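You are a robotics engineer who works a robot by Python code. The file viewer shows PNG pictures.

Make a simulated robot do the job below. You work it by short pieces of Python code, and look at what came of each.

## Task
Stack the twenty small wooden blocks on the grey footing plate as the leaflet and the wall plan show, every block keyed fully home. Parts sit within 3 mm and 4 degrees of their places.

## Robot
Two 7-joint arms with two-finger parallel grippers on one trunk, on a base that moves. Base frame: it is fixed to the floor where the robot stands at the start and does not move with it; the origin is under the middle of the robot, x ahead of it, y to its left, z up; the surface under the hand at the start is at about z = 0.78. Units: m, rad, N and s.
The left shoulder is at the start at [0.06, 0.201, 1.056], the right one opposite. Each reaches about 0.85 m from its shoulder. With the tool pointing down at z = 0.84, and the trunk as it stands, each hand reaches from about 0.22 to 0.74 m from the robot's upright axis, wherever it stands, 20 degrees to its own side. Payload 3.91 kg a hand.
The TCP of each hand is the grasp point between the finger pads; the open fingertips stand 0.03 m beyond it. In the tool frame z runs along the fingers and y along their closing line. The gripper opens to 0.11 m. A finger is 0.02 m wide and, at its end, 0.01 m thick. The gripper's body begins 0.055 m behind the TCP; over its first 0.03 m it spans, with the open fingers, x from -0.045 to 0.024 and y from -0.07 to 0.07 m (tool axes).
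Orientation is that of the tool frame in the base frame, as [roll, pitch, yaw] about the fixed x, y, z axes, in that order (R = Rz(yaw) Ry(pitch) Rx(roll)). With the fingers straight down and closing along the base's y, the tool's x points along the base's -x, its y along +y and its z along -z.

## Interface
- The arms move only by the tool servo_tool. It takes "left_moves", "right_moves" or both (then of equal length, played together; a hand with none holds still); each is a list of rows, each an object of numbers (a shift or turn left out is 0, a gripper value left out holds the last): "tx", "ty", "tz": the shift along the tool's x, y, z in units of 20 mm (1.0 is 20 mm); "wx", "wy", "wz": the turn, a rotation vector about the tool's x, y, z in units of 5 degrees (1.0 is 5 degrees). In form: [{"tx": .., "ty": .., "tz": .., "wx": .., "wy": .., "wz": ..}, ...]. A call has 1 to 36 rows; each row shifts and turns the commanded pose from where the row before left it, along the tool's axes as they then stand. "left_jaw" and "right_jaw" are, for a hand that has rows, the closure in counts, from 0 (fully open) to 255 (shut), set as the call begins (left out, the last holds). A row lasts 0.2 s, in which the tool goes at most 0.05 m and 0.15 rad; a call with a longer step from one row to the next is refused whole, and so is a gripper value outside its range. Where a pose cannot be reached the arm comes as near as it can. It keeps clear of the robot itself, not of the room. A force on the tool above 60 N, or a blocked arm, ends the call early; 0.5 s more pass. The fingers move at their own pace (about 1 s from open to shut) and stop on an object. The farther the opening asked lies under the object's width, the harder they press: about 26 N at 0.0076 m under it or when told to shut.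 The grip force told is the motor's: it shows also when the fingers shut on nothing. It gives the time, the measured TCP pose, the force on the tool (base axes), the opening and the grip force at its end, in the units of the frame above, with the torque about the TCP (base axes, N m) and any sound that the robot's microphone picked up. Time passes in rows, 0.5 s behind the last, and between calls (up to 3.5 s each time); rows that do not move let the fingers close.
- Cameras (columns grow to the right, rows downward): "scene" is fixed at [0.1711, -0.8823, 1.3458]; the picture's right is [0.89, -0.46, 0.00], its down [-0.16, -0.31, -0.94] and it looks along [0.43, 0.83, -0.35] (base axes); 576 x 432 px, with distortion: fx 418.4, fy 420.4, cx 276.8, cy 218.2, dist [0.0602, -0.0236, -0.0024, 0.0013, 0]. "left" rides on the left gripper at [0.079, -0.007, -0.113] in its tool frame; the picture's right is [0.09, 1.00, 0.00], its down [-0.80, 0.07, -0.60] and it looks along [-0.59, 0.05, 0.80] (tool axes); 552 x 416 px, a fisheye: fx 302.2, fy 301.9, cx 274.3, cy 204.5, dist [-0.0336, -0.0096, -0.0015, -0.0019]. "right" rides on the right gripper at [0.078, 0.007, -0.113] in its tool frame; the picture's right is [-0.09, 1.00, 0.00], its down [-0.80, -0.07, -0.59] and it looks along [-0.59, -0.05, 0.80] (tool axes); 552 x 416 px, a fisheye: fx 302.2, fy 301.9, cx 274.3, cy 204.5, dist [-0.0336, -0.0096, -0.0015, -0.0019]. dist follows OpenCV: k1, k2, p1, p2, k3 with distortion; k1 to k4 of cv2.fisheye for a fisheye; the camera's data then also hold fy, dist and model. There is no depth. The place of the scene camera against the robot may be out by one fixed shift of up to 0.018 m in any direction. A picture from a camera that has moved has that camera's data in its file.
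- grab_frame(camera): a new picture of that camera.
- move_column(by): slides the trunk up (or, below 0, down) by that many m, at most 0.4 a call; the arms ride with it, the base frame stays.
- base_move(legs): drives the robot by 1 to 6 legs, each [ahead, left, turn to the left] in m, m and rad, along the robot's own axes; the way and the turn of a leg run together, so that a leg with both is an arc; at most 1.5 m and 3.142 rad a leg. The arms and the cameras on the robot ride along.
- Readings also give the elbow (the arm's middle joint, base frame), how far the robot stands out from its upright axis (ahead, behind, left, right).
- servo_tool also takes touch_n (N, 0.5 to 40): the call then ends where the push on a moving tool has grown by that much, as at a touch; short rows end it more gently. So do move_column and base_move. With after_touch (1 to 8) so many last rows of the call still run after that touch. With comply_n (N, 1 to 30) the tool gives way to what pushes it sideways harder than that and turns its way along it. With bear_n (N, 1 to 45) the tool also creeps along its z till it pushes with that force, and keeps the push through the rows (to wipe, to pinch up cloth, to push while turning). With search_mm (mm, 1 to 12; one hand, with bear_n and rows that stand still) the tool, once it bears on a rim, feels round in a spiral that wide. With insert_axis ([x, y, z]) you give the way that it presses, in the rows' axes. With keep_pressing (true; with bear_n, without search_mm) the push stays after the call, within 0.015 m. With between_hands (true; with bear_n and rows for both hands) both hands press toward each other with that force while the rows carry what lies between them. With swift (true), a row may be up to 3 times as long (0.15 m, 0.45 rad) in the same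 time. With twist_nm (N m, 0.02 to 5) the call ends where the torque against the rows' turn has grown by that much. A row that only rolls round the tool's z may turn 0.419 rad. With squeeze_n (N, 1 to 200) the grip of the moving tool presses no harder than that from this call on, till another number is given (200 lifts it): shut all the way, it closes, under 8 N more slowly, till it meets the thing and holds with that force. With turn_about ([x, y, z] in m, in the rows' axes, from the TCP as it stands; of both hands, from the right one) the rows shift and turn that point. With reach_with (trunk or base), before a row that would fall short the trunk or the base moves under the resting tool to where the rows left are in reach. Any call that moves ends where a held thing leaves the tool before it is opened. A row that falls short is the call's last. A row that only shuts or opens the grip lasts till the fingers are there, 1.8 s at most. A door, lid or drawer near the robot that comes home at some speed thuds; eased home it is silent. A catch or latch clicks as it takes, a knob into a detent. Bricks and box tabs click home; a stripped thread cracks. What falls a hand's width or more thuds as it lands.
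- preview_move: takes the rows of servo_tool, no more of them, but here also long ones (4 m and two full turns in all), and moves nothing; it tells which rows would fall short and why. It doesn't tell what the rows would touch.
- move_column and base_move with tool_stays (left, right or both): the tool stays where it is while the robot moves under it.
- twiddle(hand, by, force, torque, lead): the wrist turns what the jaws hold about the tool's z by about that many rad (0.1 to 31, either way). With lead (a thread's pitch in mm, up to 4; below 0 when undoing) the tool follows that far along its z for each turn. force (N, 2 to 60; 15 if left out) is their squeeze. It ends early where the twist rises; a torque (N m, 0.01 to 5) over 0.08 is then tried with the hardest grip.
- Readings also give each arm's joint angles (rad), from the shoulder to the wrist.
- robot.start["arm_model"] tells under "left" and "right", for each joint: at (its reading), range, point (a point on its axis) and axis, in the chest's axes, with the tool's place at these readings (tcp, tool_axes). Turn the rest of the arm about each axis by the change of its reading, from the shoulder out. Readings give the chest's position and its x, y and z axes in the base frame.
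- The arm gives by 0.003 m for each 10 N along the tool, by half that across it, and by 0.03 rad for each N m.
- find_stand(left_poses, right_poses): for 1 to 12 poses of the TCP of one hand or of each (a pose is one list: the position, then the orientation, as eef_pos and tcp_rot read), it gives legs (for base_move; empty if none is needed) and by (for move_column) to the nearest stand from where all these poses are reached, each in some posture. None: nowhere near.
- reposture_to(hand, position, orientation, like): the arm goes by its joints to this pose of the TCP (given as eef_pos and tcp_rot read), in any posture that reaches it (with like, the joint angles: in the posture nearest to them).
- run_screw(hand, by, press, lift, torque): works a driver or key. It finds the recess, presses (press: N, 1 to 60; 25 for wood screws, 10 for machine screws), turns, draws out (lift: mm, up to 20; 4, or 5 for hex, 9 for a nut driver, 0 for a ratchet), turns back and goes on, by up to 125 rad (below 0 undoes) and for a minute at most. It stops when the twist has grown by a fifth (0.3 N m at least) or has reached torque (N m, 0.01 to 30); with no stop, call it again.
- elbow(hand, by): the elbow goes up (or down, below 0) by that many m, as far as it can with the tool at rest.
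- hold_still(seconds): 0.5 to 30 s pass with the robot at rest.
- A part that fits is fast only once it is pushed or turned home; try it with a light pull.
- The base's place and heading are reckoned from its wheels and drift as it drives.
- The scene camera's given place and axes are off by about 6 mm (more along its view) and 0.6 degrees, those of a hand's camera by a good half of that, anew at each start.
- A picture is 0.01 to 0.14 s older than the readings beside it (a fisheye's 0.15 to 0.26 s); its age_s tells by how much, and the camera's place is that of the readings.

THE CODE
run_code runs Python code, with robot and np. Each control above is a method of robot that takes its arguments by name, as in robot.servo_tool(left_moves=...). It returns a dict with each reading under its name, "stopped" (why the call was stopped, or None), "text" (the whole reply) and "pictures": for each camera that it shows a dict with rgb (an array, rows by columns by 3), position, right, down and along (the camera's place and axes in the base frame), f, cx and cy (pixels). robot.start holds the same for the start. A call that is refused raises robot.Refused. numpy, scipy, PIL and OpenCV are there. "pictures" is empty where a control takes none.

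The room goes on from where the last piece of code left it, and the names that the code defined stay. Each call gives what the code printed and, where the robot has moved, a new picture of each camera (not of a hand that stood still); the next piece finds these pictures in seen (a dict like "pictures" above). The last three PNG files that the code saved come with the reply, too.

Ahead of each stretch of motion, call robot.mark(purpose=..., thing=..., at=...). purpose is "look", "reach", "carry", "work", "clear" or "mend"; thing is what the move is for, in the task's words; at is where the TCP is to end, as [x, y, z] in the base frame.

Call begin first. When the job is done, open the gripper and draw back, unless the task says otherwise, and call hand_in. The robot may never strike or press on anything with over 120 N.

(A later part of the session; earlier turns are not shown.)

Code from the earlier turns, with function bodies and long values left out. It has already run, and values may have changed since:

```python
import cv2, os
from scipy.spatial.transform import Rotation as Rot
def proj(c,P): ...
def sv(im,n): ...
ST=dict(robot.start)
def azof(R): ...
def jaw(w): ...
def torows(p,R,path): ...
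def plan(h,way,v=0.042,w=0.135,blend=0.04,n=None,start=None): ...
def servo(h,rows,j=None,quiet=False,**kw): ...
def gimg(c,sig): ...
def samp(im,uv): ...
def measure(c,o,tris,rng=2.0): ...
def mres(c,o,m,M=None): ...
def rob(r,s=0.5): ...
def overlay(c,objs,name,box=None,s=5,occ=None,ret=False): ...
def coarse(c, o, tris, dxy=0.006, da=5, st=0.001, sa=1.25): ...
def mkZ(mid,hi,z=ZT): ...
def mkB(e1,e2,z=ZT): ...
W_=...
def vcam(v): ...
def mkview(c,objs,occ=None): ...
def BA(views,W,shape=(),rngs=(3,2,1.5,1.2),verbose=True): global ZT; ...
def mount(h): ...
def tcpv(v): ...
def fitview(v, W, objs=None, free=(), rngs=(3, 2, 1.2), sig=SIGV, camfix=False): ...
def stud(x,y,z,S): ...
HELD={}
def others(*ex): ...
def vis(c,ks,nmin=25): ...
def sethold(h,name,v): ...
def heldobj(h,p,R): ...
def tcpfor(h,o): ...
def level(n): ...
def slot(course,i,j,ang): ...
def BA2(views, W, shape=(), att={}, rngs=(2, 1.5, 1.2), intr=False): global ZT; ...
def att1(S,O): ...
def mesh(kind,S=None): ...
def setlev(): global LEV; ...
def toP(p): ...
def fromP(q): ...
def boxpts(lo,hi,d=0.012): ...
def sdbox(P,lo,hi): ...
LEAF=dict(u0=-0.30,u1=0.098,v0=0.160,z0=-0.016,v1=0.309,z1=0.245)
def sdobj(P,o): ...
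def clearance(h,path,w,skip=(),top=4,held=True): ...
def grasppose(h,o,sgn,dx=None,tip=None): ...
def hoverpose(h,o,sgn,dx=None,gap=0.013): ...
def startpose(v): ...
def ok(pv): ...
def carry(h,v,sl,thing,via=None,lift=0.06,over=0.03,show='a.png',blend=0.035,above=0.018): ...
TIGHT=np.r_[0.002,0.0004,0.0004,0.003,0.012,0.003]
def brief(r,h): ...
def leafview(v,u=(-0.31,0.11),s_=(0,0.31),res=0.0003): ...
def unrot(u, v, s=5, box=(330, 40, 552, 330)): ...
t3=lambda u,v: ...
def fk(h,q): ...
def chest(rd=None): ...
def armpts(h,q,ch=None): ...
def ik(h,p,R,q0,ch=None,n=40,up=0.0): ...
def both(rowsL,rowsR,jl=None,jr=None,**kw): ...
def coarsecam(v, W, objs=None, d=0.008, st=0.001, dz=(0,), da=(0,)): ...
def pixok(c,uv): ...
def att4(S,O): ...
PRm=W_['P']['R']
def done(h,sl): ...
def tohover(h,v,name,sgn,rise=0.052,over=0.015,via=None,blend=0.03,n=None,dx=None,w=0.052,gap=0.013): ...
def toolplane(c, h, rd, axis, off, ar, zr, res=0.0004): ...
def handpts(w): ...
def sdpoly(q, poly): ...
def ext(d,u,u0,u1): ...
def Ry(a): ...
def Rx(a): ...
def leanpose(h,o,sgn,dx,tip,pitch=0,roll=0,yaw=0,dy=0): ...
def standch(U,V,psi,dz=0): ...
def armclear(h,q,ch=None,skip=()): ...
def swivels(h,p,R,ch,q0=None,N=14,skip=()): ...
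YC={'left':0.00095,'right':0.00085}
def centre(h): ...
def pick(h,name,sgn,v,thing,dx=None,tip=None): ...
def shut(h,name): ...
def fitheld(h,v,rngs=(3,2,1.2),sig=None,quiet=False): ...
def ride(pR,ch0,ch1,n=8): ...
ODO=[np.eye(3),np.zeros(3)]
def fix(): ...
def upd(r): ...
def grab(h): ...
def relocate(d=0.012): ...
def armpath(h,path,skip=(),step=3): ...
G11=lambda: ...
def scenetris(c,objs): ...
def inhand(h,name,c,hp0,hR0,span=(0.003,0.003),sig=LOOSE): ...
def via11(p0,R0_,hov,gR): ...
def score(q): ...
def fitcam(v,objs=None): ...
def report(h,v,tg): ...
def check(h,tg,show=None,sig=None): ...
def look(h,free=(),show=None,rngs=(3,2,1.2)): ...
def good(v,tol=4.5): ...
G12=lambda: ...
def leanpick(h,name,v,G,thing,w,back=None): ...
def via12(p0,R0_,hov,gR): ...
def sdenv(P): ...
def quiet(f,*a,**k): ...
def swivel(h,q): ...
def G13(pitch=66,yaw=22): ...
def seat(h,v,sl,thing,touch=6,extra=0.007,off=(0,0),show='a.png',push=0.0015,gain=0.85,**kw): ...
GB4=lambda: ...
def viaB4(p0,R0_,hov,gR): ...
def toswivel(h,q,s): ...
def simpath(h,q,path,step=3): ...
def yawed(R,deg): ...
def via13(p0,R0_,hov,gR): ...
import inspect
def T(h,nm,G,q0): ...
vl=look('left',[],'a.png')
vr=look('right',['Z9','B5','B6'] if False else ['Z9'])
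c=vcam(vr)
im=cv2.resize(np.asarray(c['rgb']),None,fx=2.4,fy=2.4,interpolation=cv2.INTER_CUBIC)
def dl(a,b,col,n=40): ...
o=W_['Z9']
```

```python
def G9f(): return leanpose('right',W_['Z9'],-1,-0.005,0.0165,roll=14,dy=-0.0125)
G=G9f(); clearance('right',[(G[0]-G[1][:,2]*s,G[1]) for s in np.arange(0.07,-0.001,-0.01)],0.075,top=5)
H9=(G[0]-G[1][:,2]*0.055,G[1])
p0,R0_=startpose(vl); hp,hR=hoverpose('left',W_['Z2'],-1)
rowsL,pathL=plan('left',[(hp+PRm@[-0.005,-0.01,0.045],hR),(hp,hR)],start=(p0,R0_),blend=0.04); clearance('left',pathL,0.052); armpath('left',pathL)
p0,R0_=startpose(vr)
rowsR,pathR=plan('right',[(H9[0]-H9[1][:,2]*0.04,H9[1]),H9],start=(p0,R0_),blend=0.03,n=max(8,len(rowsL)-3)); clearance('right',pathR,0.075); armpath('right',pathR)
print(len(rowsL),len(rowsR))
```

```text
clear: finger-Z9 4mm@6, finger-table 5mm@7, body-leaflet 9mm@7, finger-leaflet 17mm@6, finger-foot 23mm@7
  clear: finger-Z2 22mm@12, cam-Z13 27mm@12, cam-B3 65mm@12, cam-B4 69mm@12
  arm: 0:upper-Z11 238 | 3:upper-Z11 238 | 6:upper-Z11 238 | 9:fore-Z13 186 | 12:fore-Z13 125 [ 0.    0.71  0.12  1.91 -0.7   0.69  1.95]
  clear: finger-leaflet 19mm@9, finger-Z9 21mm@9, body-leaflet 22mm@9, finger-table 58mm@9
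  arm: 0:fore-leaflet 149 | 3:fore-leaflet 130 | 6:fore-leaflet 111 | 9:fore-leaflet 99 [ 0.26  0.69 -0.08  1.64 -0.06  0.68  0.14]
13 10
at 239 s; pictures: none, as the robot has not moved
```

```python
robot.mark(purpose='reach',thing='stepped blocks 10 and 11',at=hp.tolist())
r=both(rowsL,rowsR,jr=jaw(0.075))
vl=look('left',['Z2'],'a.png'); vr=look('right',['Z9'],'b.png')
print(toP(tcpv(vl)[0]-hp+fromP([0,0,0]))*1000, toP(tcpv(vr)[0]-H9[0]+fromP([0,0,0]))*1000)
```

```text
left t 242.5 pos [0.3915, 0.2282, 0.8807] F [0.6, 0.0, 0.1] M [0.01, 0.01, -0.02] w 0.0519 
right t 242.5 pos [0.7501, -0.0814, 0.8821] F [0.5, 0.4, 0.6] M [0.0, 0.01, -0.03] w 0.0749 
cam fit 0.82 {'P': 0.78, 'Z3': 0.36, 'Z2': 0.84} [-1.1  0.4  0.4  1.1 -0.3 -0.7]
  Z2 fit (361, 0.85) shift mm [ 0.4 -0.2  0. ] deg 0.1
cam fit 0.82 {'B5': 0.92, 'B7': 0.8, 'Z9': 0.78} [ 0.2  0.9 -0.3  1.7  2.5 -1.7]
  Z9 fit (428, 0.79) shift mm [-0.1  0.3  0. ] deg -0.2
[-1.6257 -0.4942  0.7252] [-1.263  -0.0819  1.2019]
at 243 s; pictures: scene, right, left, a.png, b.png
```

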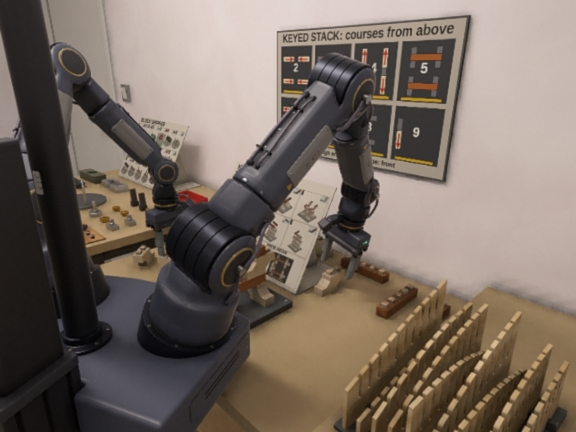

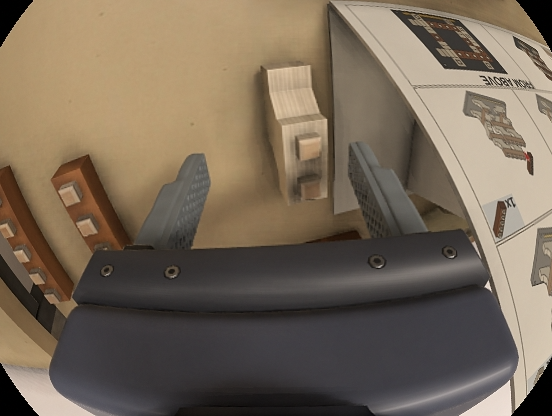

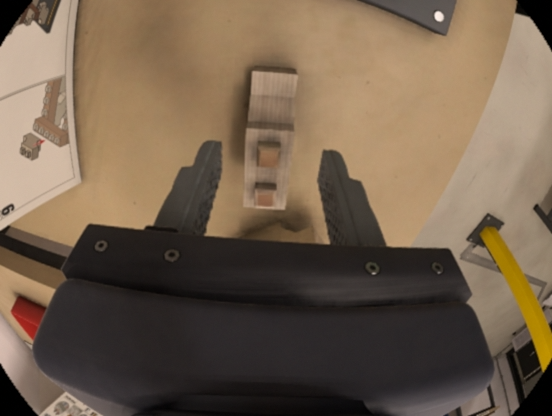

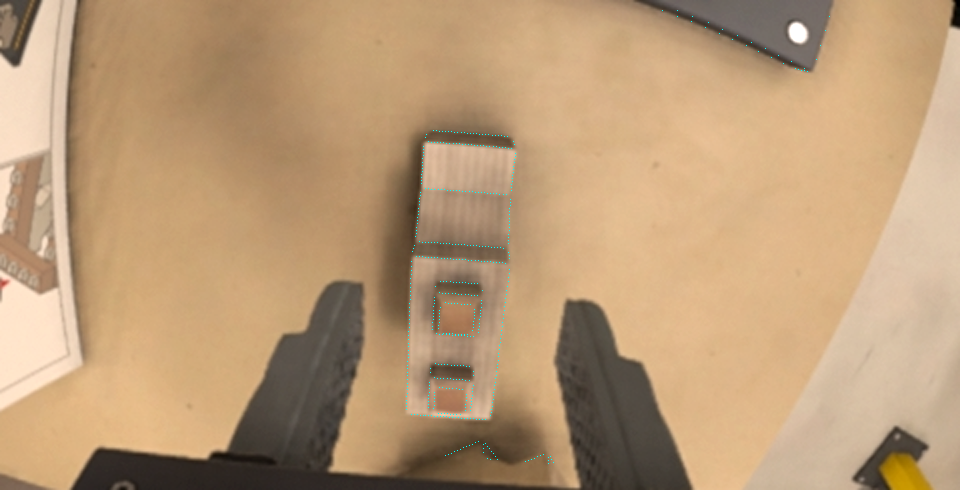

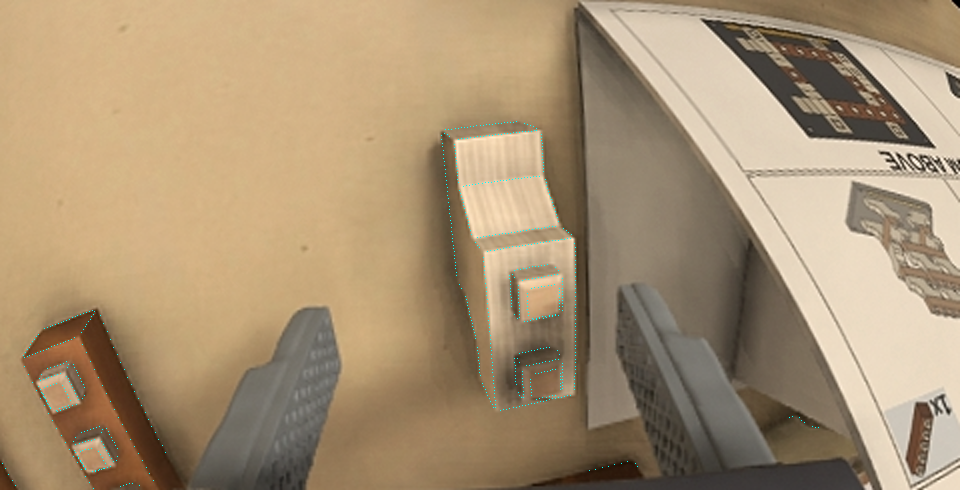

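```python
vl=pick('left','Z2',-1,vl,'stepped block 10')
if vl: overlay(vcam(vl),list(W_.values()),'a.png',box=(40,0,520,245))
```

```text
clear: finger-Z2 10mm@3, finger-table 13mm@7, cam-Z13 26mm@3, body-Z2 41mm@7
left t 245.5 pos [0.3936, 0.2281, 0.8253] F [0.7, -0.6, -0.1] M [-0.02, 0.0, -0.03] w 0.0519 
left t 246.4 pos [0.3937, 0.2281, 0.8252] F [0.5, -0.1, -0.2] M [0.01, 0.0, 0.03] w 0.0289 
{'P': (31, 0.55)} [-0.5  0.4  0.8 -1.  -0.9 -0.3]
in hand [-7.9  0.8 41.9] quality 0.76
at 246 s; pictures: scene, left, a.png
```

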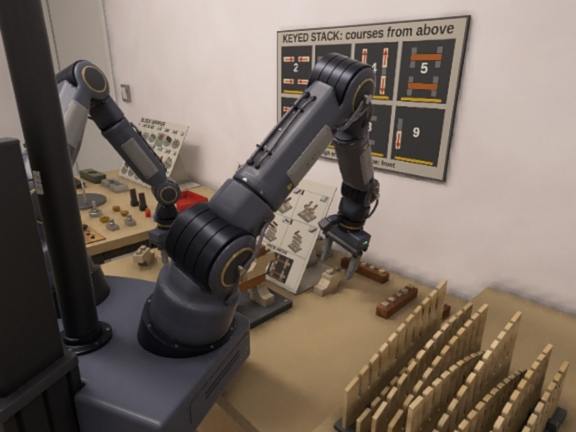

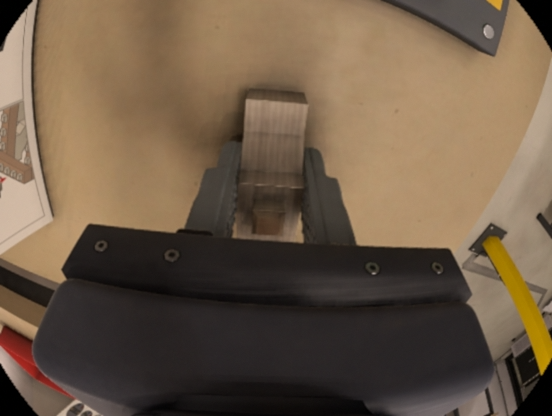

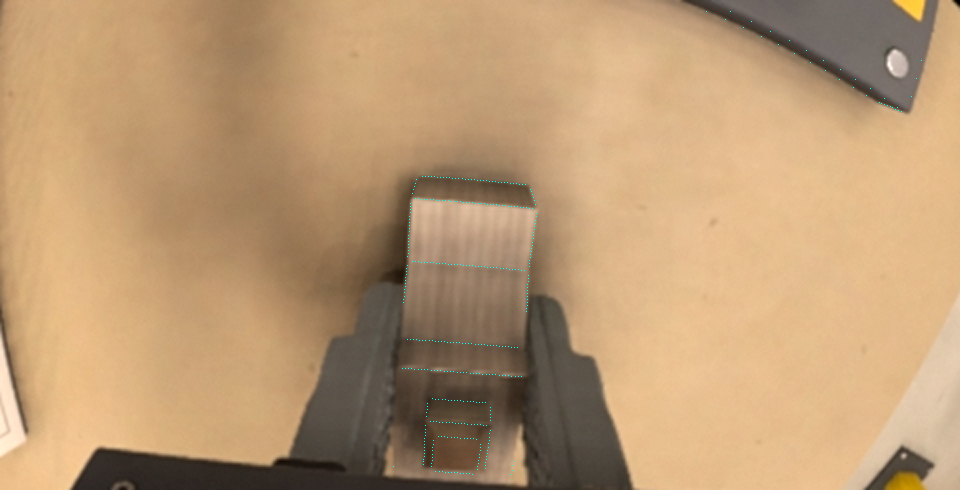

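```python
sl=(6,-2,-2,180)
def via(p0,R0_,hov,gR): return [(p0+PRm@[0.004,-0.012,0.09],R0_),(hov+PRm@[-0.10,0.008,0.022],gR),(hov+[0,0,0.022],gR)]
vl=carry('left',vl,sl,'stepped block 10',via=via,blend=0.05)
```

```text
clear: held-B3 9mm@9, finger-B3 22mm@9, cam-Z13 29mm@0, held-Z11 32mm@9
left t 249.0 pos [0.3998, 0.0416, 1.0044] F [0.0, 0.2, -0.6] M [0.01, -0.01, 0.02] w 0.0289 
cam fit 0.81 {'P': 1.0, 'Z4': 0.72, 'Z6': 0.72, 'B1': 0.73, 'B3': 0.74, 'Z11': 0.83, 'B4': 0.78, 'Z12': 0.83, 'Z13': 0.88} [-3.2  1.6  1.1 -0.2  1.2 -1.1]
held shift mm [-0.03  0.1   0.24] deg [-0.02  0.03  0.07] fit 256 0.69
ERR mm [ 0.66  1.59 18.87] deg [0.24 0.25 0.14] in hand [-7.9  0.9 42.2]
at 249 s; pictures: scene, left, a.png
```

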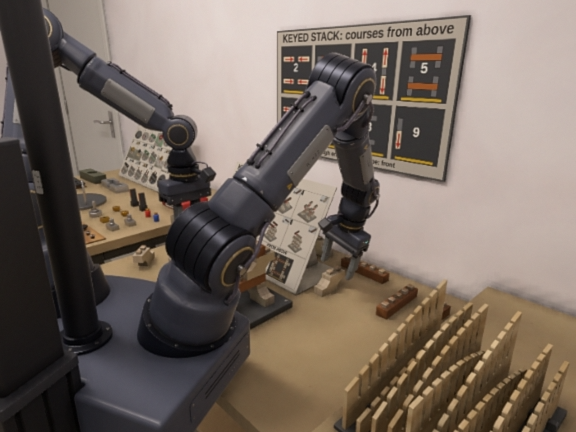

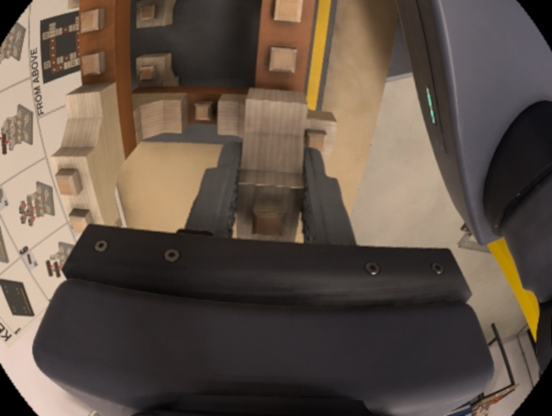

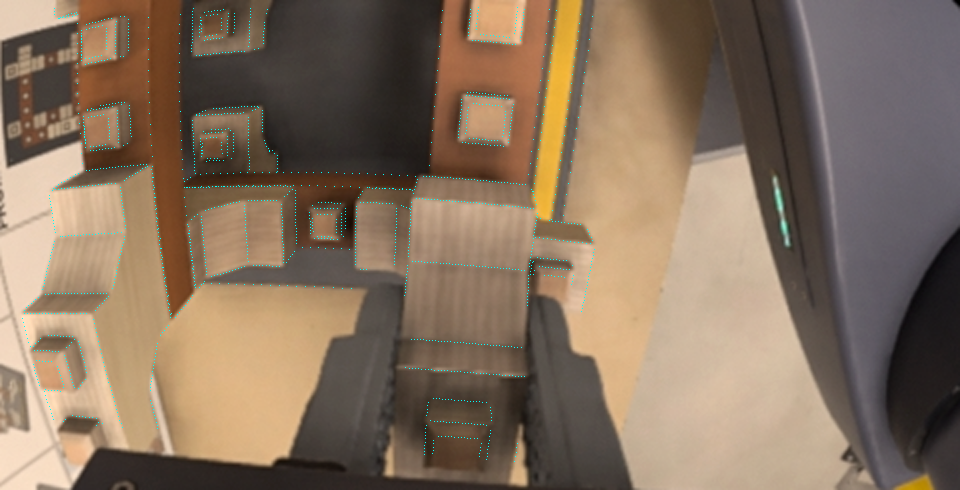

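```python
print(good(vl))
if good(vl): vl=seat('left',vl,sl,'key stepped block 10 home',touch=4,comply_n=1.5,push=0.001)
```

```text
True
left t 251.1 pos [0.3977, 0.0425, 0.9935] F [0.2, -0.2, -0.9] M [0.02, -0.03, -0.03] w 0.0289 
   | a touch in row 6; it went on from row 12
cam fit 0.82 {'P': 0.99, 'Z4': 0.79, 'Z6': 0.7, 'B1': 0.78, 'B3': 0.74, 'Z11': 0.73, 'B4': 0.74, 'Z12': 0.82, 'Z13': 0.94} [-1.8  1.1  0.9  0.8 -2.7 -3. ]
held shift mm [-0.09 -0.05  0.16] deg [-0.   -0.03  0.02] fit 272 0.75
ERR mm [0.09 0.11 7.74] deg [-0.22 -0.18  0.12] in hand [-8.   0.8 42.3]
at 251 s; pictures: scene, left, a.png
```

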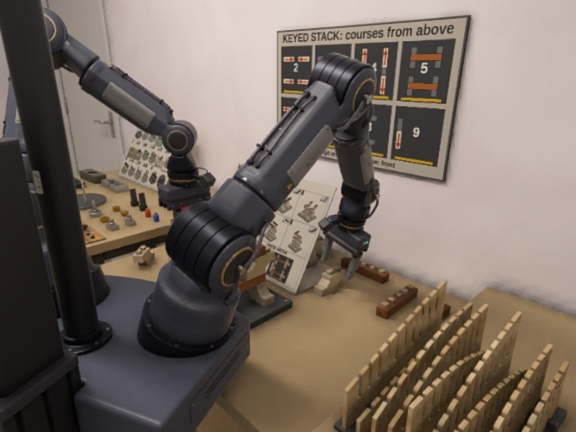

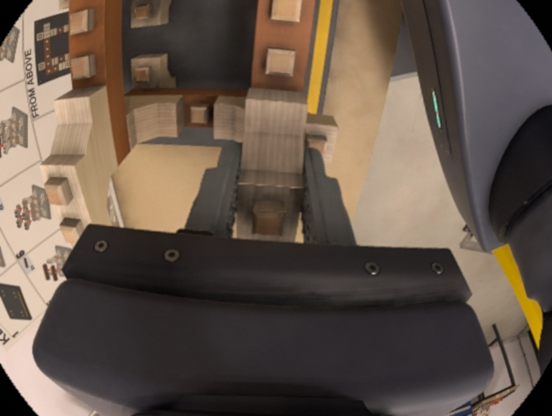

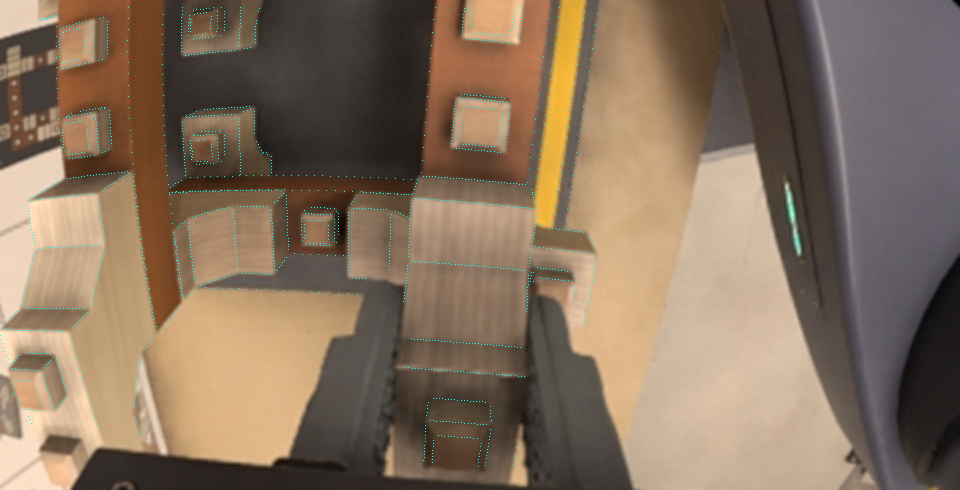

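```python
def seat(h,v,sl,thing,touch=6,extra=0.007,off=(0,0),show='a.png',push=0.0015,gain=0.85,**kw):
    tg=slot(*sl); tg2=dict(tg,p=tg['p']+W_['P']['R']@np.r_[off,0]); p0,R0_=startpose(v); gp,gR=tcpfor(h,tg2); z0=p0[2]-gp[2]
    gp=gp+np.r_[(p0-gp)[:2]*(1-gain),0]
    zs=[z for z in (0.0155,0.013,0.0105,0.008,0.0055,0.003,0.001,-0.001,-0.003,-0.005,-0.007,-0.009) if -extra-1e-4<z<z0-0.0005]
    if z0<0.012 and np.hypot(*(p0-gp)[:2])>0.0008: zs=[z0+0.001]+zs
    if push: zs+=[zs[-1]-push]
    rows=torows(p0,R0_,[(gp+[0,0,z],gR) for z in zs])
    robot.mark(purpose='work',thing=thing,at=gp.tolist())
    r=servo(h,rows,touch_n=touch,**(dict(after_touch=1) if push else {}),**kw)
    return check(h,tg,show,sig=TIGHT)
vl=seat('left',vl,sl,'key stepped block 10 home',touch=4,comply_n=1.5,push=0.001)
```

```text
left t 252.8 pos [0.3986, 0.0424, 0.9857] F [-0.8, 2.0, 5.3] M [0.09, -0.07, 0.01] w 0.0289 
   | a touch in row 5; it went on from row 8
cam fit 0.79 {'P': 1.0, 'Z4': 0.77, 'Z6': 0.71, 'B1': 0.79, 'B3': 0.67, 'Z11': 0.65, 'B4': 0.73, 'Z12': 0.78, 'Z13': 0.92} [-1.7  0.6  0.2 -1.   0.4 -0.9]
held shift mm [0.07 0.01 0.09] deg [0.01 0.15 0.01] fit 261 0.7
ERR mm [ 0.6  -0.06  0.09] deg [0.22 0.37 0.1 ] in hand [-8.   0.8 42.4]
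at 253 s; pictures: scene, left, a.png
```

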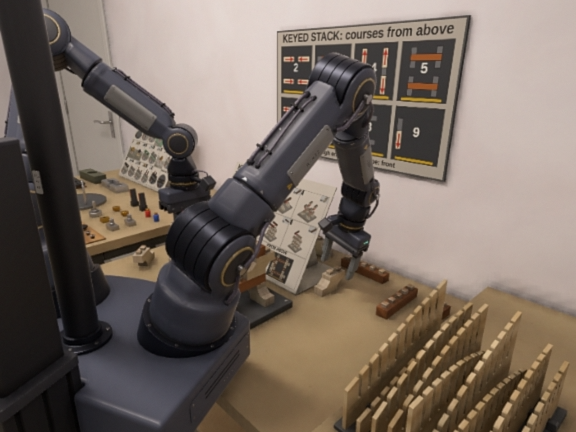

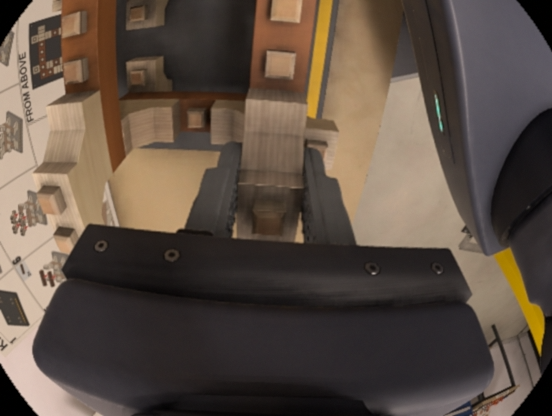

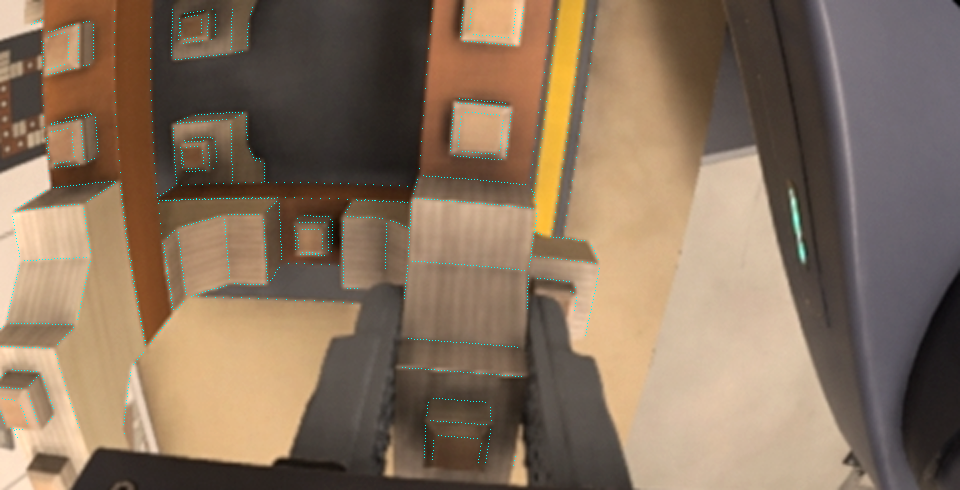

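```python
done('left',sl)
def via(p0,R0_,hp,hR): return [(p0+[0,0,0.062],R0_),(p0+PRm@[-0.12,0.005,0.062],yawed(R0_,-15)),(hp+[0,0,0.03],hR)]
rows,hp=tohover('left',vl,'Z3',1,via=via,blend=0.04)
if ok(robot.preview_move(left_moves=rows)):
    robot.mark(purpose='clear',thing='stepped block 10',at=hp.tolist())
    r=servo('left',[{},{}]+rows,jaw(0.052)); vl=look('left',['Z3'],'a.png')
```

```text
clear: finger-Z2 10mm@0, finger-Z3 22mm@12, finger-B3 23mm@0, finger-Z11 37mm@0
left t 257.6 pos [0.3362, 0.3391, 0.8819] F [1.0, 1.0, -0.1] M [-0.01, 0.01, 0.01] w 0.052 
cam fit 0.76 {'Z3': 0.76} [-0.8  1.   0.1 -0.7 -0.1 -0.1]
  Z3 fit (352, 0.76) shift mm [-1.1 -0.2  0. ] deg -0.0
at 258 s; pictures: scene, left, a.png
```

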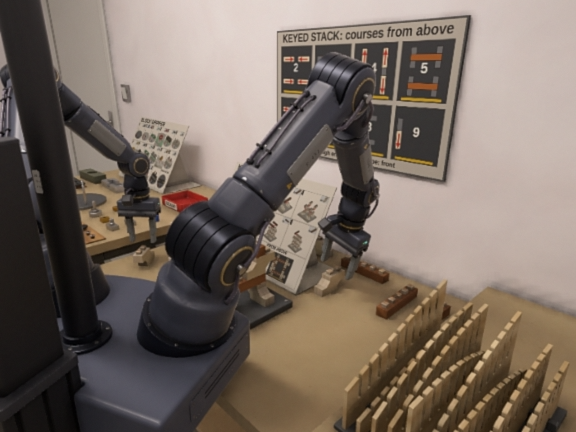

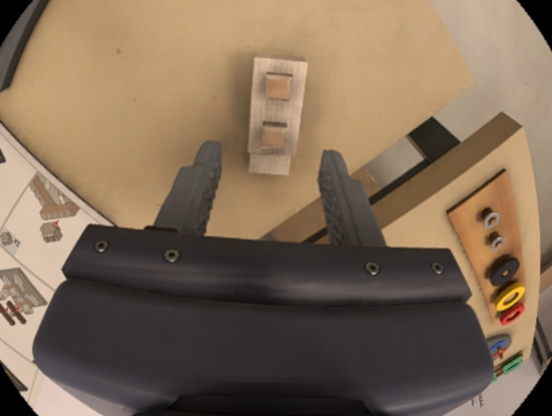

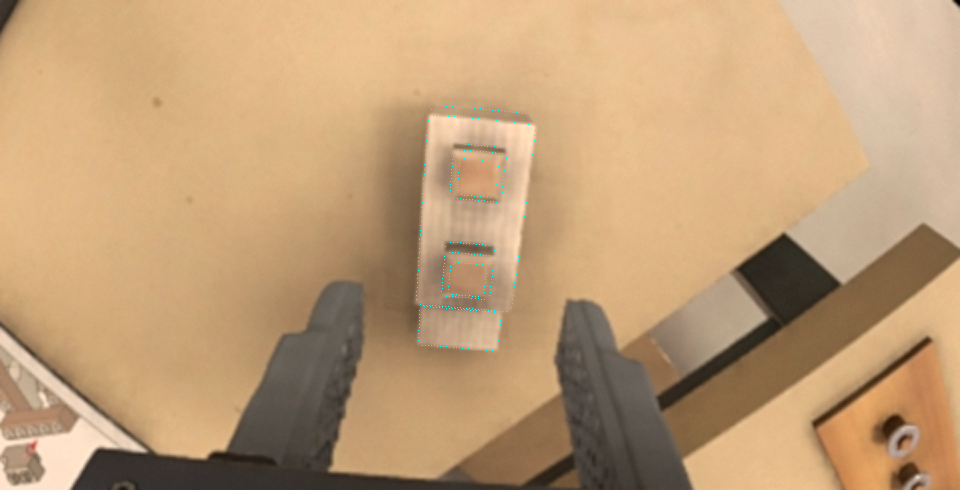

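```python
vr=look('right',['Z9']); g,Rg=G9f(); g=g-Rg[:,1]*YC['right']*0; p0,R0_=startpose(vr)
rows,path=plan('right',[(g-Rg[:,2]*0.042,Rg),(g,Rg)],v=0.012,start=(p0,R0_),blend=0.006); cl=clearance('right',path,0.075,top=6)
if cl[0][1][0]>0.002:
    robot.mark(purpose='reach',thing='stepped block 11',at=g.tolist())
    r=servo('right',rows,touch_n=5); vr=look('right',['Z9'],'a.png'); clearance('right',[tcpv(vr)],0.075,top=6)
```

```text
cam fit 0.83 {'B5': 0.95, 'B7': 0.78, 'Z9': 0.79} [ 0.4  0.3  0.4  2.2  2.2 -0.4]
  Z9 fit (428, 0.78) shift mm [-0.1 -0.1  0. ] deg 0.2
  clear: finger-Z9 4mm@7, finger-table 5mm@7, body-leaflet 8mm@7, finger-leaflet 17mm@5, finger-foot 23mm@7, body-Z9 46mm@7
right t 260.5 pos [0.746, -0.07, 0.8264] F [-0.2, -0.7, -0.2] M [0.01, 0.01, -0.02] w 0.0749 
cam fit 0.80 {'B5': 0.92, 'B7': 0.87, 'Z9': 0.76} [ 0.1  1.8 -0.4  1.1  3.  -1.1]
  Z9 fit (435, 0.75) shift mm [0.3 0.1 0. ] deg -0.2
  clear: finger-Z9 4mm@0, finger-table 5mm@0, body-leaflet 9mm@0, finger-leaflet 17mm@0, finger-foot 23mm@0, body-Z9 46mm@0
at 261 s; pictures: scene, right, a.png
```

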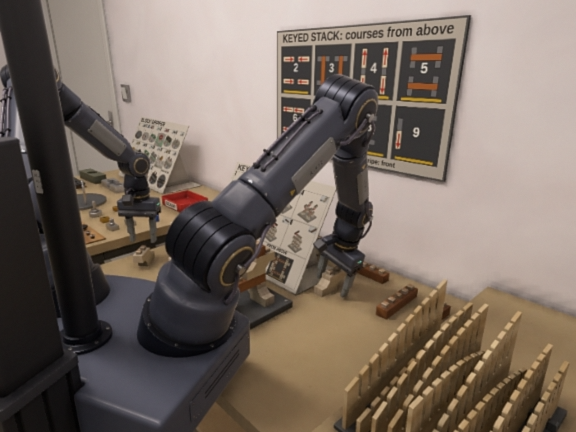

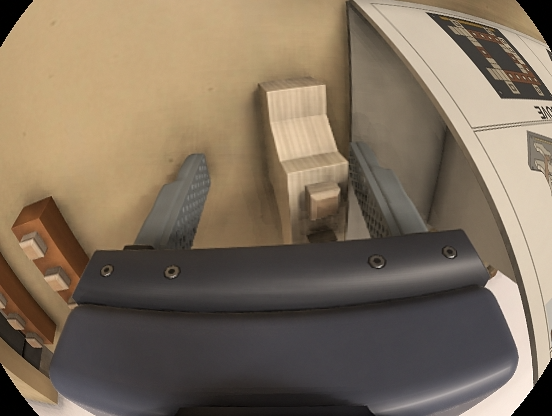

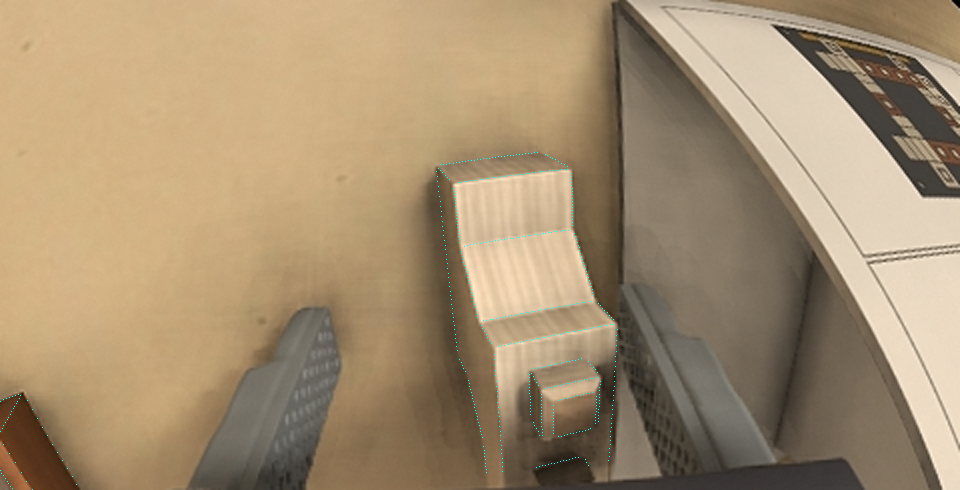

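```python
p,R=tcpv(vr); o=W_['Z9']; hp0=R.T@(o['p']-p); hp0[1]=YC['right']; hp0[2]=((p[2]-o['p'][2])-0.0147*np.sin(np.radians(14)))/np.cos(np.radians(14)); hR0=np.diag([-1.,1,-1]); print(hp0,(R.T@o['R']).round(2))
r=servo('right',[{}],255)
if not r['stopped'] and 0.027<r['right_grip_width']<0.031:
    vr=inhand('right','Z9',grab('right'),hp0,hR0); overlay(vcam(vr),list(W_.values()),'a.png',box=(40,0,520,245))
```

```text
[-0.0047  0.0008  0.0435] [[-1.    0.   -0.  ]
 [ 0.    0.97  0.24]
 [ 0.    0.24 -0.97]]
right t 261.5 pos [0.7463, -0.0687, 0.8264] F [0.5, -0.6, 2.4] M [-0.01, -0.1, 0.0] w 0.0291 
{'B5': (132, 0.89), 'B7': (60, 0.89)} [ 0.2  0.2  0.7  0.6  1.5 -0.4]
in hand [-4.4  0.8 44.4] [-0.17  2.5   0.21] quality 0.78
at 262 s; pictures: scene, right, a.png
```

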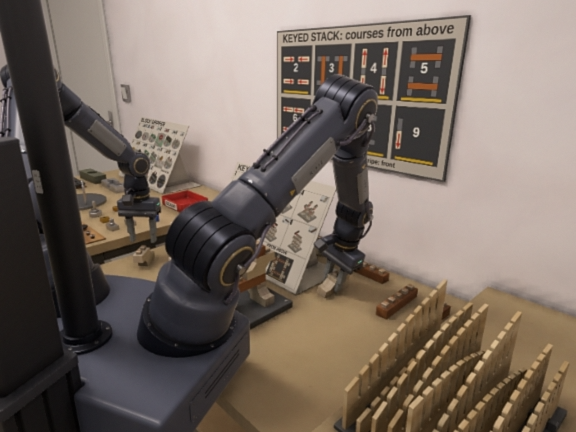

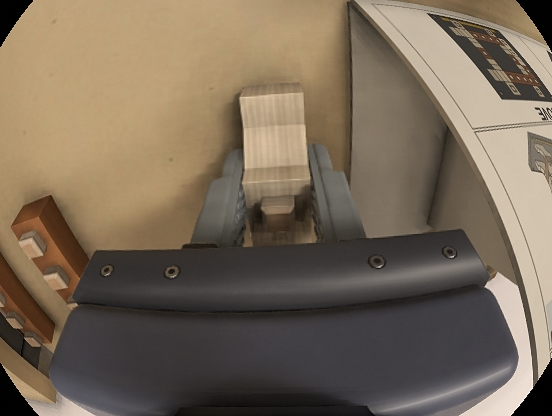

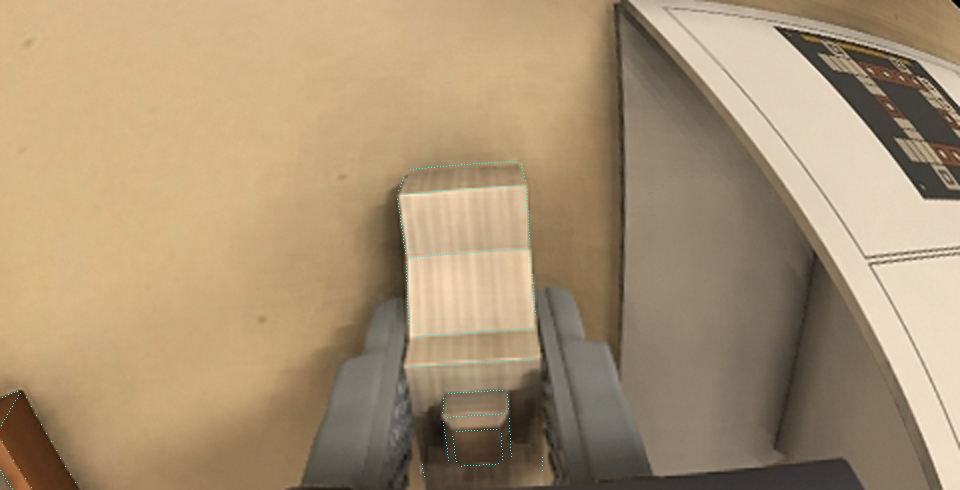

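```python
def pitchscan(h,v,pitches,hp0,hR0,show=None):
    name=HELD[h][0]; keep=HELD[h]; ims=[]; res=[]
    for pt in pitches:
        best=None
        for dz in(0,0.0015,-0.0015):
            Q=Rot.from_rotvec([0,np.radians(pt),0]).as_matrix(); HELD[h]=(name,hp0+[0,0,dz],Q@hR0)
            sg=np.r_[0.003,0.0004,0.003,0.003,0.0002,0.003]
            fitheld(h,v,rngs=(3,2),sig=sg,quiet=True); q=fitheld(h,v,rngs=(1.5,1.2),sig=sg,quiet=True)
            c=vcam(v); o=W_[name]; m=measure(c,o,scenetris(c,[o]),1.5); r_=mres(c,o,m,mesh(o['k'])); sc=float(np.sum(np.exp(-(r_/0.4)**2))/m['N'])
            if best is None or sc>best[0]: best=(sc,q,HELD[h],dict(o))
        print(pt,round(best[0],3),best[1],(best[2][1]*1000).round(1)); res.append(best)
        if show: ims.append(overlay(vcam(v),[best[3]],None,box=show,s=4,ret=True))
    HELD[h]=keep; W_[name]=heldobj(h,*tcpv(v))
    if show: sv(np.concatenate(ims,1),'a.png')
    return res
res=pitchscan('right',vr,(-1.5,0,1.5,3,4.5),hp0,hR0,show=(230,72,325,245))
```

```text
-1.5 0.458 0.65 [-6.2  0.8 42.6]
0 0.55 0.74 [-5.7  0.8 44.1]
1.5 0.494 0.73 [-4.9  0.8 43.6]
3 0.539 0.77 [-4.2  0.8 44.8]
4.5 0.506 0.69 [-3.7  0.8 46. ]
at 262 s; pictures: a.png
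```

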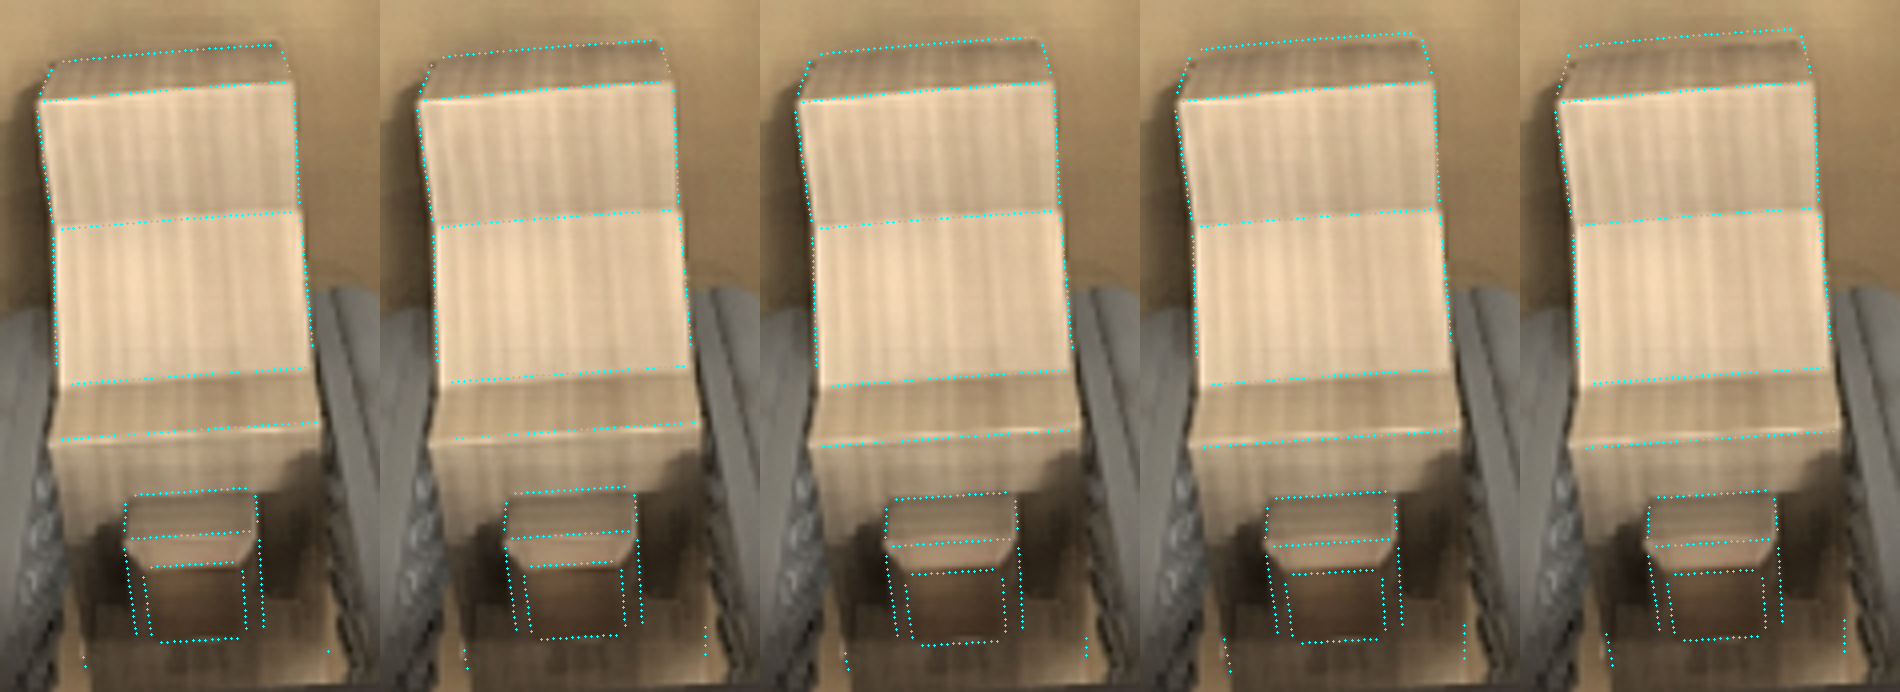

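```python
HELD['right']=res[1][2]; W_['Z9']=heldobj('right',*tcpv(vr))
sl=(6,1,-2,180)
def via(p0,R0_,hov,gR):
    Rm=(Rot.from_matrix(R0_)*Rot.from_rotvec(Rot.from_matrix(R0_.T@gR).as_rotvec()*0.6)).as_matrix()
    return [(p0+PRm@[0.03,-0.008,0.07],R0_),(hov+PRm@[0.125,0.09,0.03],Rm),(hov+[0,0,0.025],gR)]
tg=slot(*sl); gp,gR=tcpfor('right',tg); p0,R0_=startpose(vr); rows,path=plan('right',via(p0,R0_,gp+[0,0,0.018],gR)+[(gp+[0,0,0.018],gR)],start=(p0,R0_),blend=0.05); armpath('right',path)
vr=carry('right',vr,sl,'stepped block 11',via=via,blend=0.05)
```

```text
arm: 0:fore-leaflet 81 | 3:fore-leaflet 141 | 6:upper-B3 189 | 9:upper-B3 189 | 12:upper-B3 189 | 15:upper-B3 189 | 16:fore-Z2 184 [-0.33  0.32  0.39  2.22 -0.49  0.92 -0.07]
  clear: held-B3 9mm@15, held-Z2 23mm@15, body-leaflet 24mm@0, finger-B3 24mm@15
right t 265.9 pos [0.4246, -0.0382, 1.0036] F [-0.2, 0.0, -0.6] M [-0.01, 0.03, -0.02] w 0.0291 
cam fit 0.84 {'P': 0.95, 'Z4': 0.93, 'Z5': 0.93, 'Z6': 0.84, 'B2': 0.77, 'B3': 0.88, 'Z7': 0.79, 'Z8': 0.81, 'B4': 0.84, 'Z12': 0.83, 'Z13': 0.91} [-2.   3.4  0.6 -0.2 -0.4 -2. ]
held shift mm [ 0.22 -0.04 -0.25] deg [ 0.01  0.64 -0.02] fit 306 0.77
ERR mm [-1.98  4.04 18.64] deg [-0.24  0.46 -0.15] in hand [-5.5  0.7 43.9]
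at 266 s; pictures: scene, right, a.png
```

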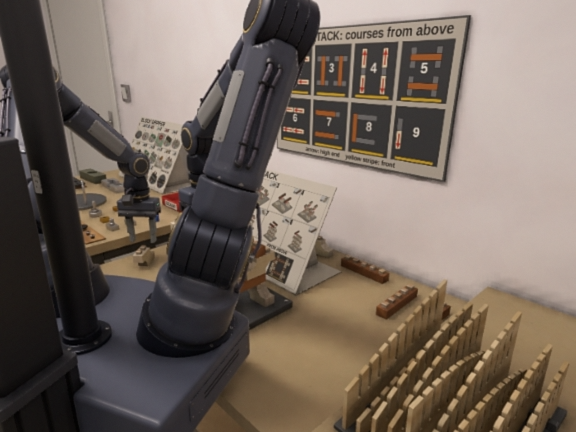

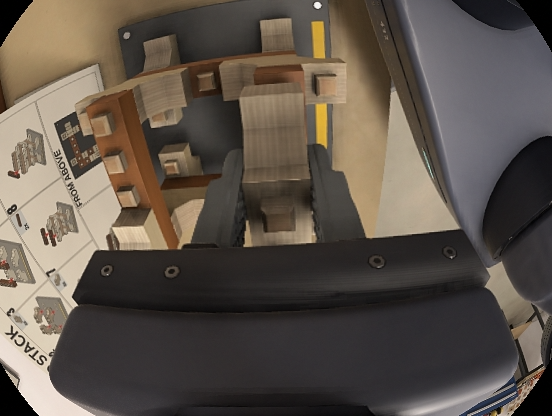

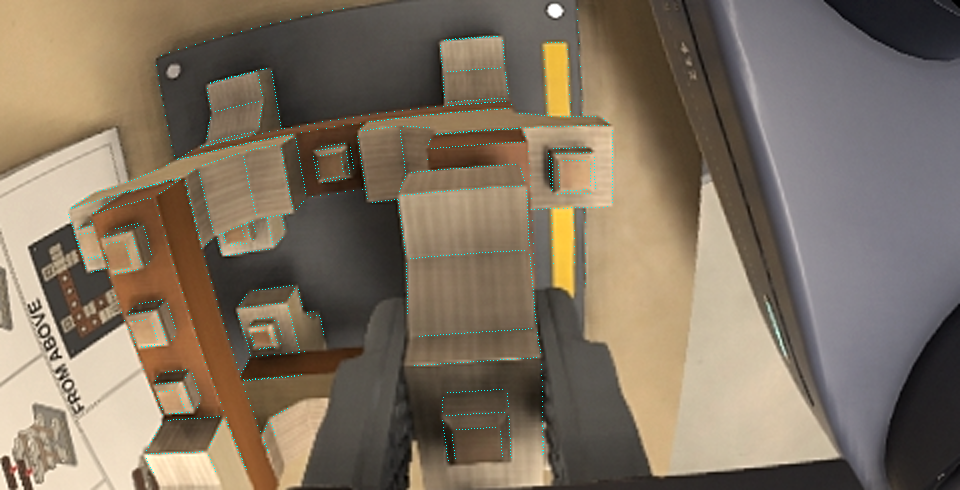

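```python
vr=seat('right',vr,sl,'key stepped block 11 home',touch=4.5,comply_n=1.5,push=0.001,gain=0.88)
```

```text
right t 268.8 pos [0.4219, -0.0403, 0.9873] F [1.2, 0.0, 0.9] M [-0.05, -0.06, 0.02] w 0.0291 
   | a touch in row 10; it went on from row 12
cam fit 0.82 {'P': 0.95, 'Z4': 0.93, 'Z5': 0.85, 'Z6': 0.82, 'B1': 1.0, 'B2': 0.76, 'B3': 0.96, 'Z7': 0.71, 'Z8': 0.79, 'B4': 0.84, 'Z12': 0.84, 'Z13': 0.86} [-3.1  0.6  1.8  0.6  1.1  1. ]
held shift mm [ 0.08  0.02 -0.15] deg [0.01 0.05 0.  ] fit 319 0.77
ERR mm [ 0.13  0.46 -0.64] deg [ 0.16  0.35 -0.14] in hand [-5.4  0.7 43.7]
at 269 s; pictures: scene, right, a.png
```

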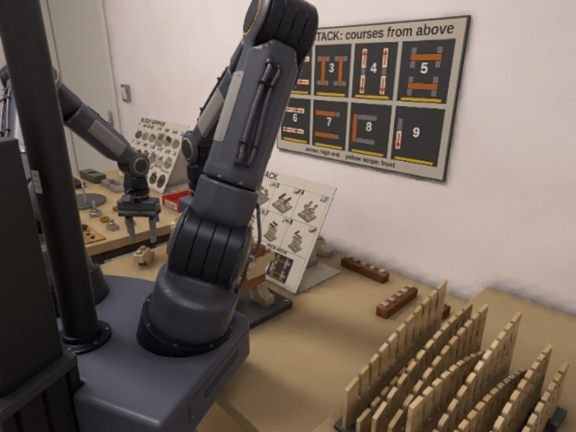

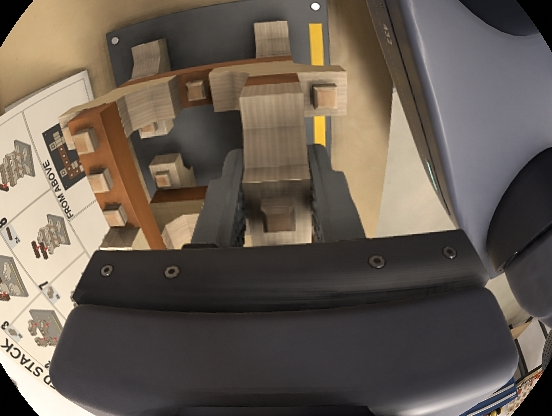

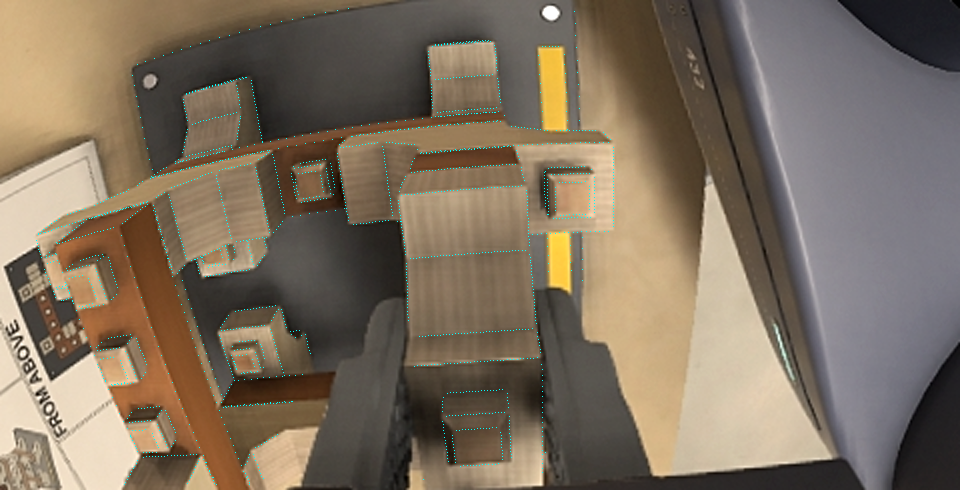

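```python
done('right',sl)
o=W_['Z10']; print(toP(o['p']),np.degrees(azof(PRm.T@o['R'])))
qn=np.array(ST['right_joint angles']); print(qn,swivel('right',qn))
import io,contextlib
def cq(h,path,w,skip=()):
    with contextlib.redirect_stdout(io.StringIO()): cl=clearance(h,path,w,skip)
    return ', '.join('%s-%s %.0f'%(k[0],k[1],v[0]*1000) for k,v in cl[:4])
for sgn,pitch,yaw,dx,tip,w in((1,-66,-25,0.008,0.018,0.075),(1,-55,-25,0.008,0.016,0.075),(1,-55,-18,0.008,0.016,0.065),(1,-66,-15,0.008,0.018,0.06),(-1,-42,-25,0.005,0.014,0.075)):
    G=leanpose('right',o,sgn,dx,tip,pitch=pitch,yaw=yaw); print(sgn,pitch,yaw,cq('right',[G],w)); out=swivels('right',G[0],G[1],chest(),q0=[0.3,1,0,1,0,1,0],N=30)
```

```text
[-0.038   0.3999 -0.0163] -170.30540342067007
[-0.351  0.365  0.358  2.253 -0.529  0.846 -0.03 ] -24
1 -66 -25 body-strut -5, finger-strut -4, body-B6 -4, finger-foot 4
  wrist dist 0.585 wrist [0.161 0.342 0.097]
    swivel -115 [ 0.79  1.82  1.56  0.9   2.09 -0.74 -1.25] fore-B6 48
    swivel -62 [ 0.63  1.47  0.71  0.9  -2.84 -0.58 -1.88] fore-B6 48
    swivel -40 [0.49 1.39 0.35 0.9  0.84 0.68 1.01] fore-B6 48
    swivel -33 [0.44 1.38 0.23 0.91 0.99 0.72 0.96] fore-B6 49
    swivel -19 [ 0.34  1.37 -0.01  0.91  1.25  0.82  0.89] fore-leaflet 42
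1 -55 -25 body-strut -6, finger-strut -1, finger-foot 3, finger-Z10 8
  wrist dist 0.583 wrist [0.14  0.348 0.134]
    swivel -91 [ 0.71  1.6   1.2   0.92  2.28 -0.66 -1.11] fore-leaflet 42
    swivel -48 [0.5  1.36 0.5  0.92 0.28 0.56 1.47] fore-leaflet 34
    swivel -38 [0.43 1.33 0.32 0.92 0.55 0.59 1.33] fore-leaflet 30
    swivel -22 [0.31 1.31 0.04 0.92 0.93 0.68 1.17] fore-leaflet 22
    swivel -19 [ 0.29  1.31 -0.01  0.92  0.99  0.7   1.15] fore-leaflet 20
    swivel -2 [ 0.16  1.33 -0.31  0.92  1.31  0.82  1.07] fore-leaflet 10
1 -55 -18 body-strut -0, finger-foot 6, finger-table 8, finger-Z10 8
  wrist dist 0.604 wrist [0.145 0.371 0.134]
    swivel -104 [ 0.67  1.69  1.42  0.76  2.15 -0.9  -1.24] fore-leaflet 52
    swivel -46 [0.46 1.41 0.46 0.76 0.27 0.76 1.43] fore-leaflet 41
    swivel -33 [ 0.39  1.38  0.23  0.76 -2.58 -0.8  -1.82] fore-leaflet 35
    swivel -21 [0.31 1.37 0.02 0.76 0.82 0.85 1.23] fore-leaflet 29
    swivel -19 [ 0.3   1.37 -0.01  0.76  0.85  0.86  1.22] fore-leaflet 27
    swivel 3 [ 0.16  1.4  -0.39  0.76  1.26  0.99  1.13] fore-leaflet 13
1 -66 -15 body-B6 -4, body-strut 2, finger-Z10 5, finger-table 9
  wrist dist 0.618 wrist [0.168 0.379 0.097]
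    swivel -69 [0.59 1.57 0.84 0.63 0.03 0.9  1.36] fore-B6 38
    swivel -55 [0.53 1.53 0.6  0.63 0.32 0.91 1.26] fore-B6 38
    swivel -47 [0.5  1.51 0.46 0.63 0.49 0.93 1.21] fore-B6 38
    swivel -30 [0.41 1.48 0.18 0.63 0.82 0.99 1.12] fore-B6 38
    swivel -24 [0.38 1.47 0.07 0.63 0.94 1.01 1.09] fore-B6 38
    swivel -6 [ 0.29  1.48 -0.24  0.63  1.26  1.1   1.04] fore-B6 38
-1 -42 -25 body-strut -4, finger-foot 2, finger-table 7, finger-strut 8
  wrist dist 0.591 wrist [0.109 0.358 0.172]
    swivel -93 [ 0.62  1.57  1.25  0.86 -1.18  0.84 -0.82] fore-leaflet 13
    swivel -70 [ 0.54  1.43  0.87  0.86 -0.72  0.7  -0.97] fore-leaflet 9
    swivel -51 [ 0.44  1.35  0.55  0.86 -0.25  0.63 -1.18] fore-leaflet 4
    swivel -44 [ 0.39  1.32  0.43  0.86 -0.07  0.63 -1.26] fore-leaflet 2
    swivel -22 [ 0.24  1.29  0.03  0.86  0.5   0.66 -1.54] fore-leaflet -8
at 269 s; pictures: none, as the robot has not moved
```

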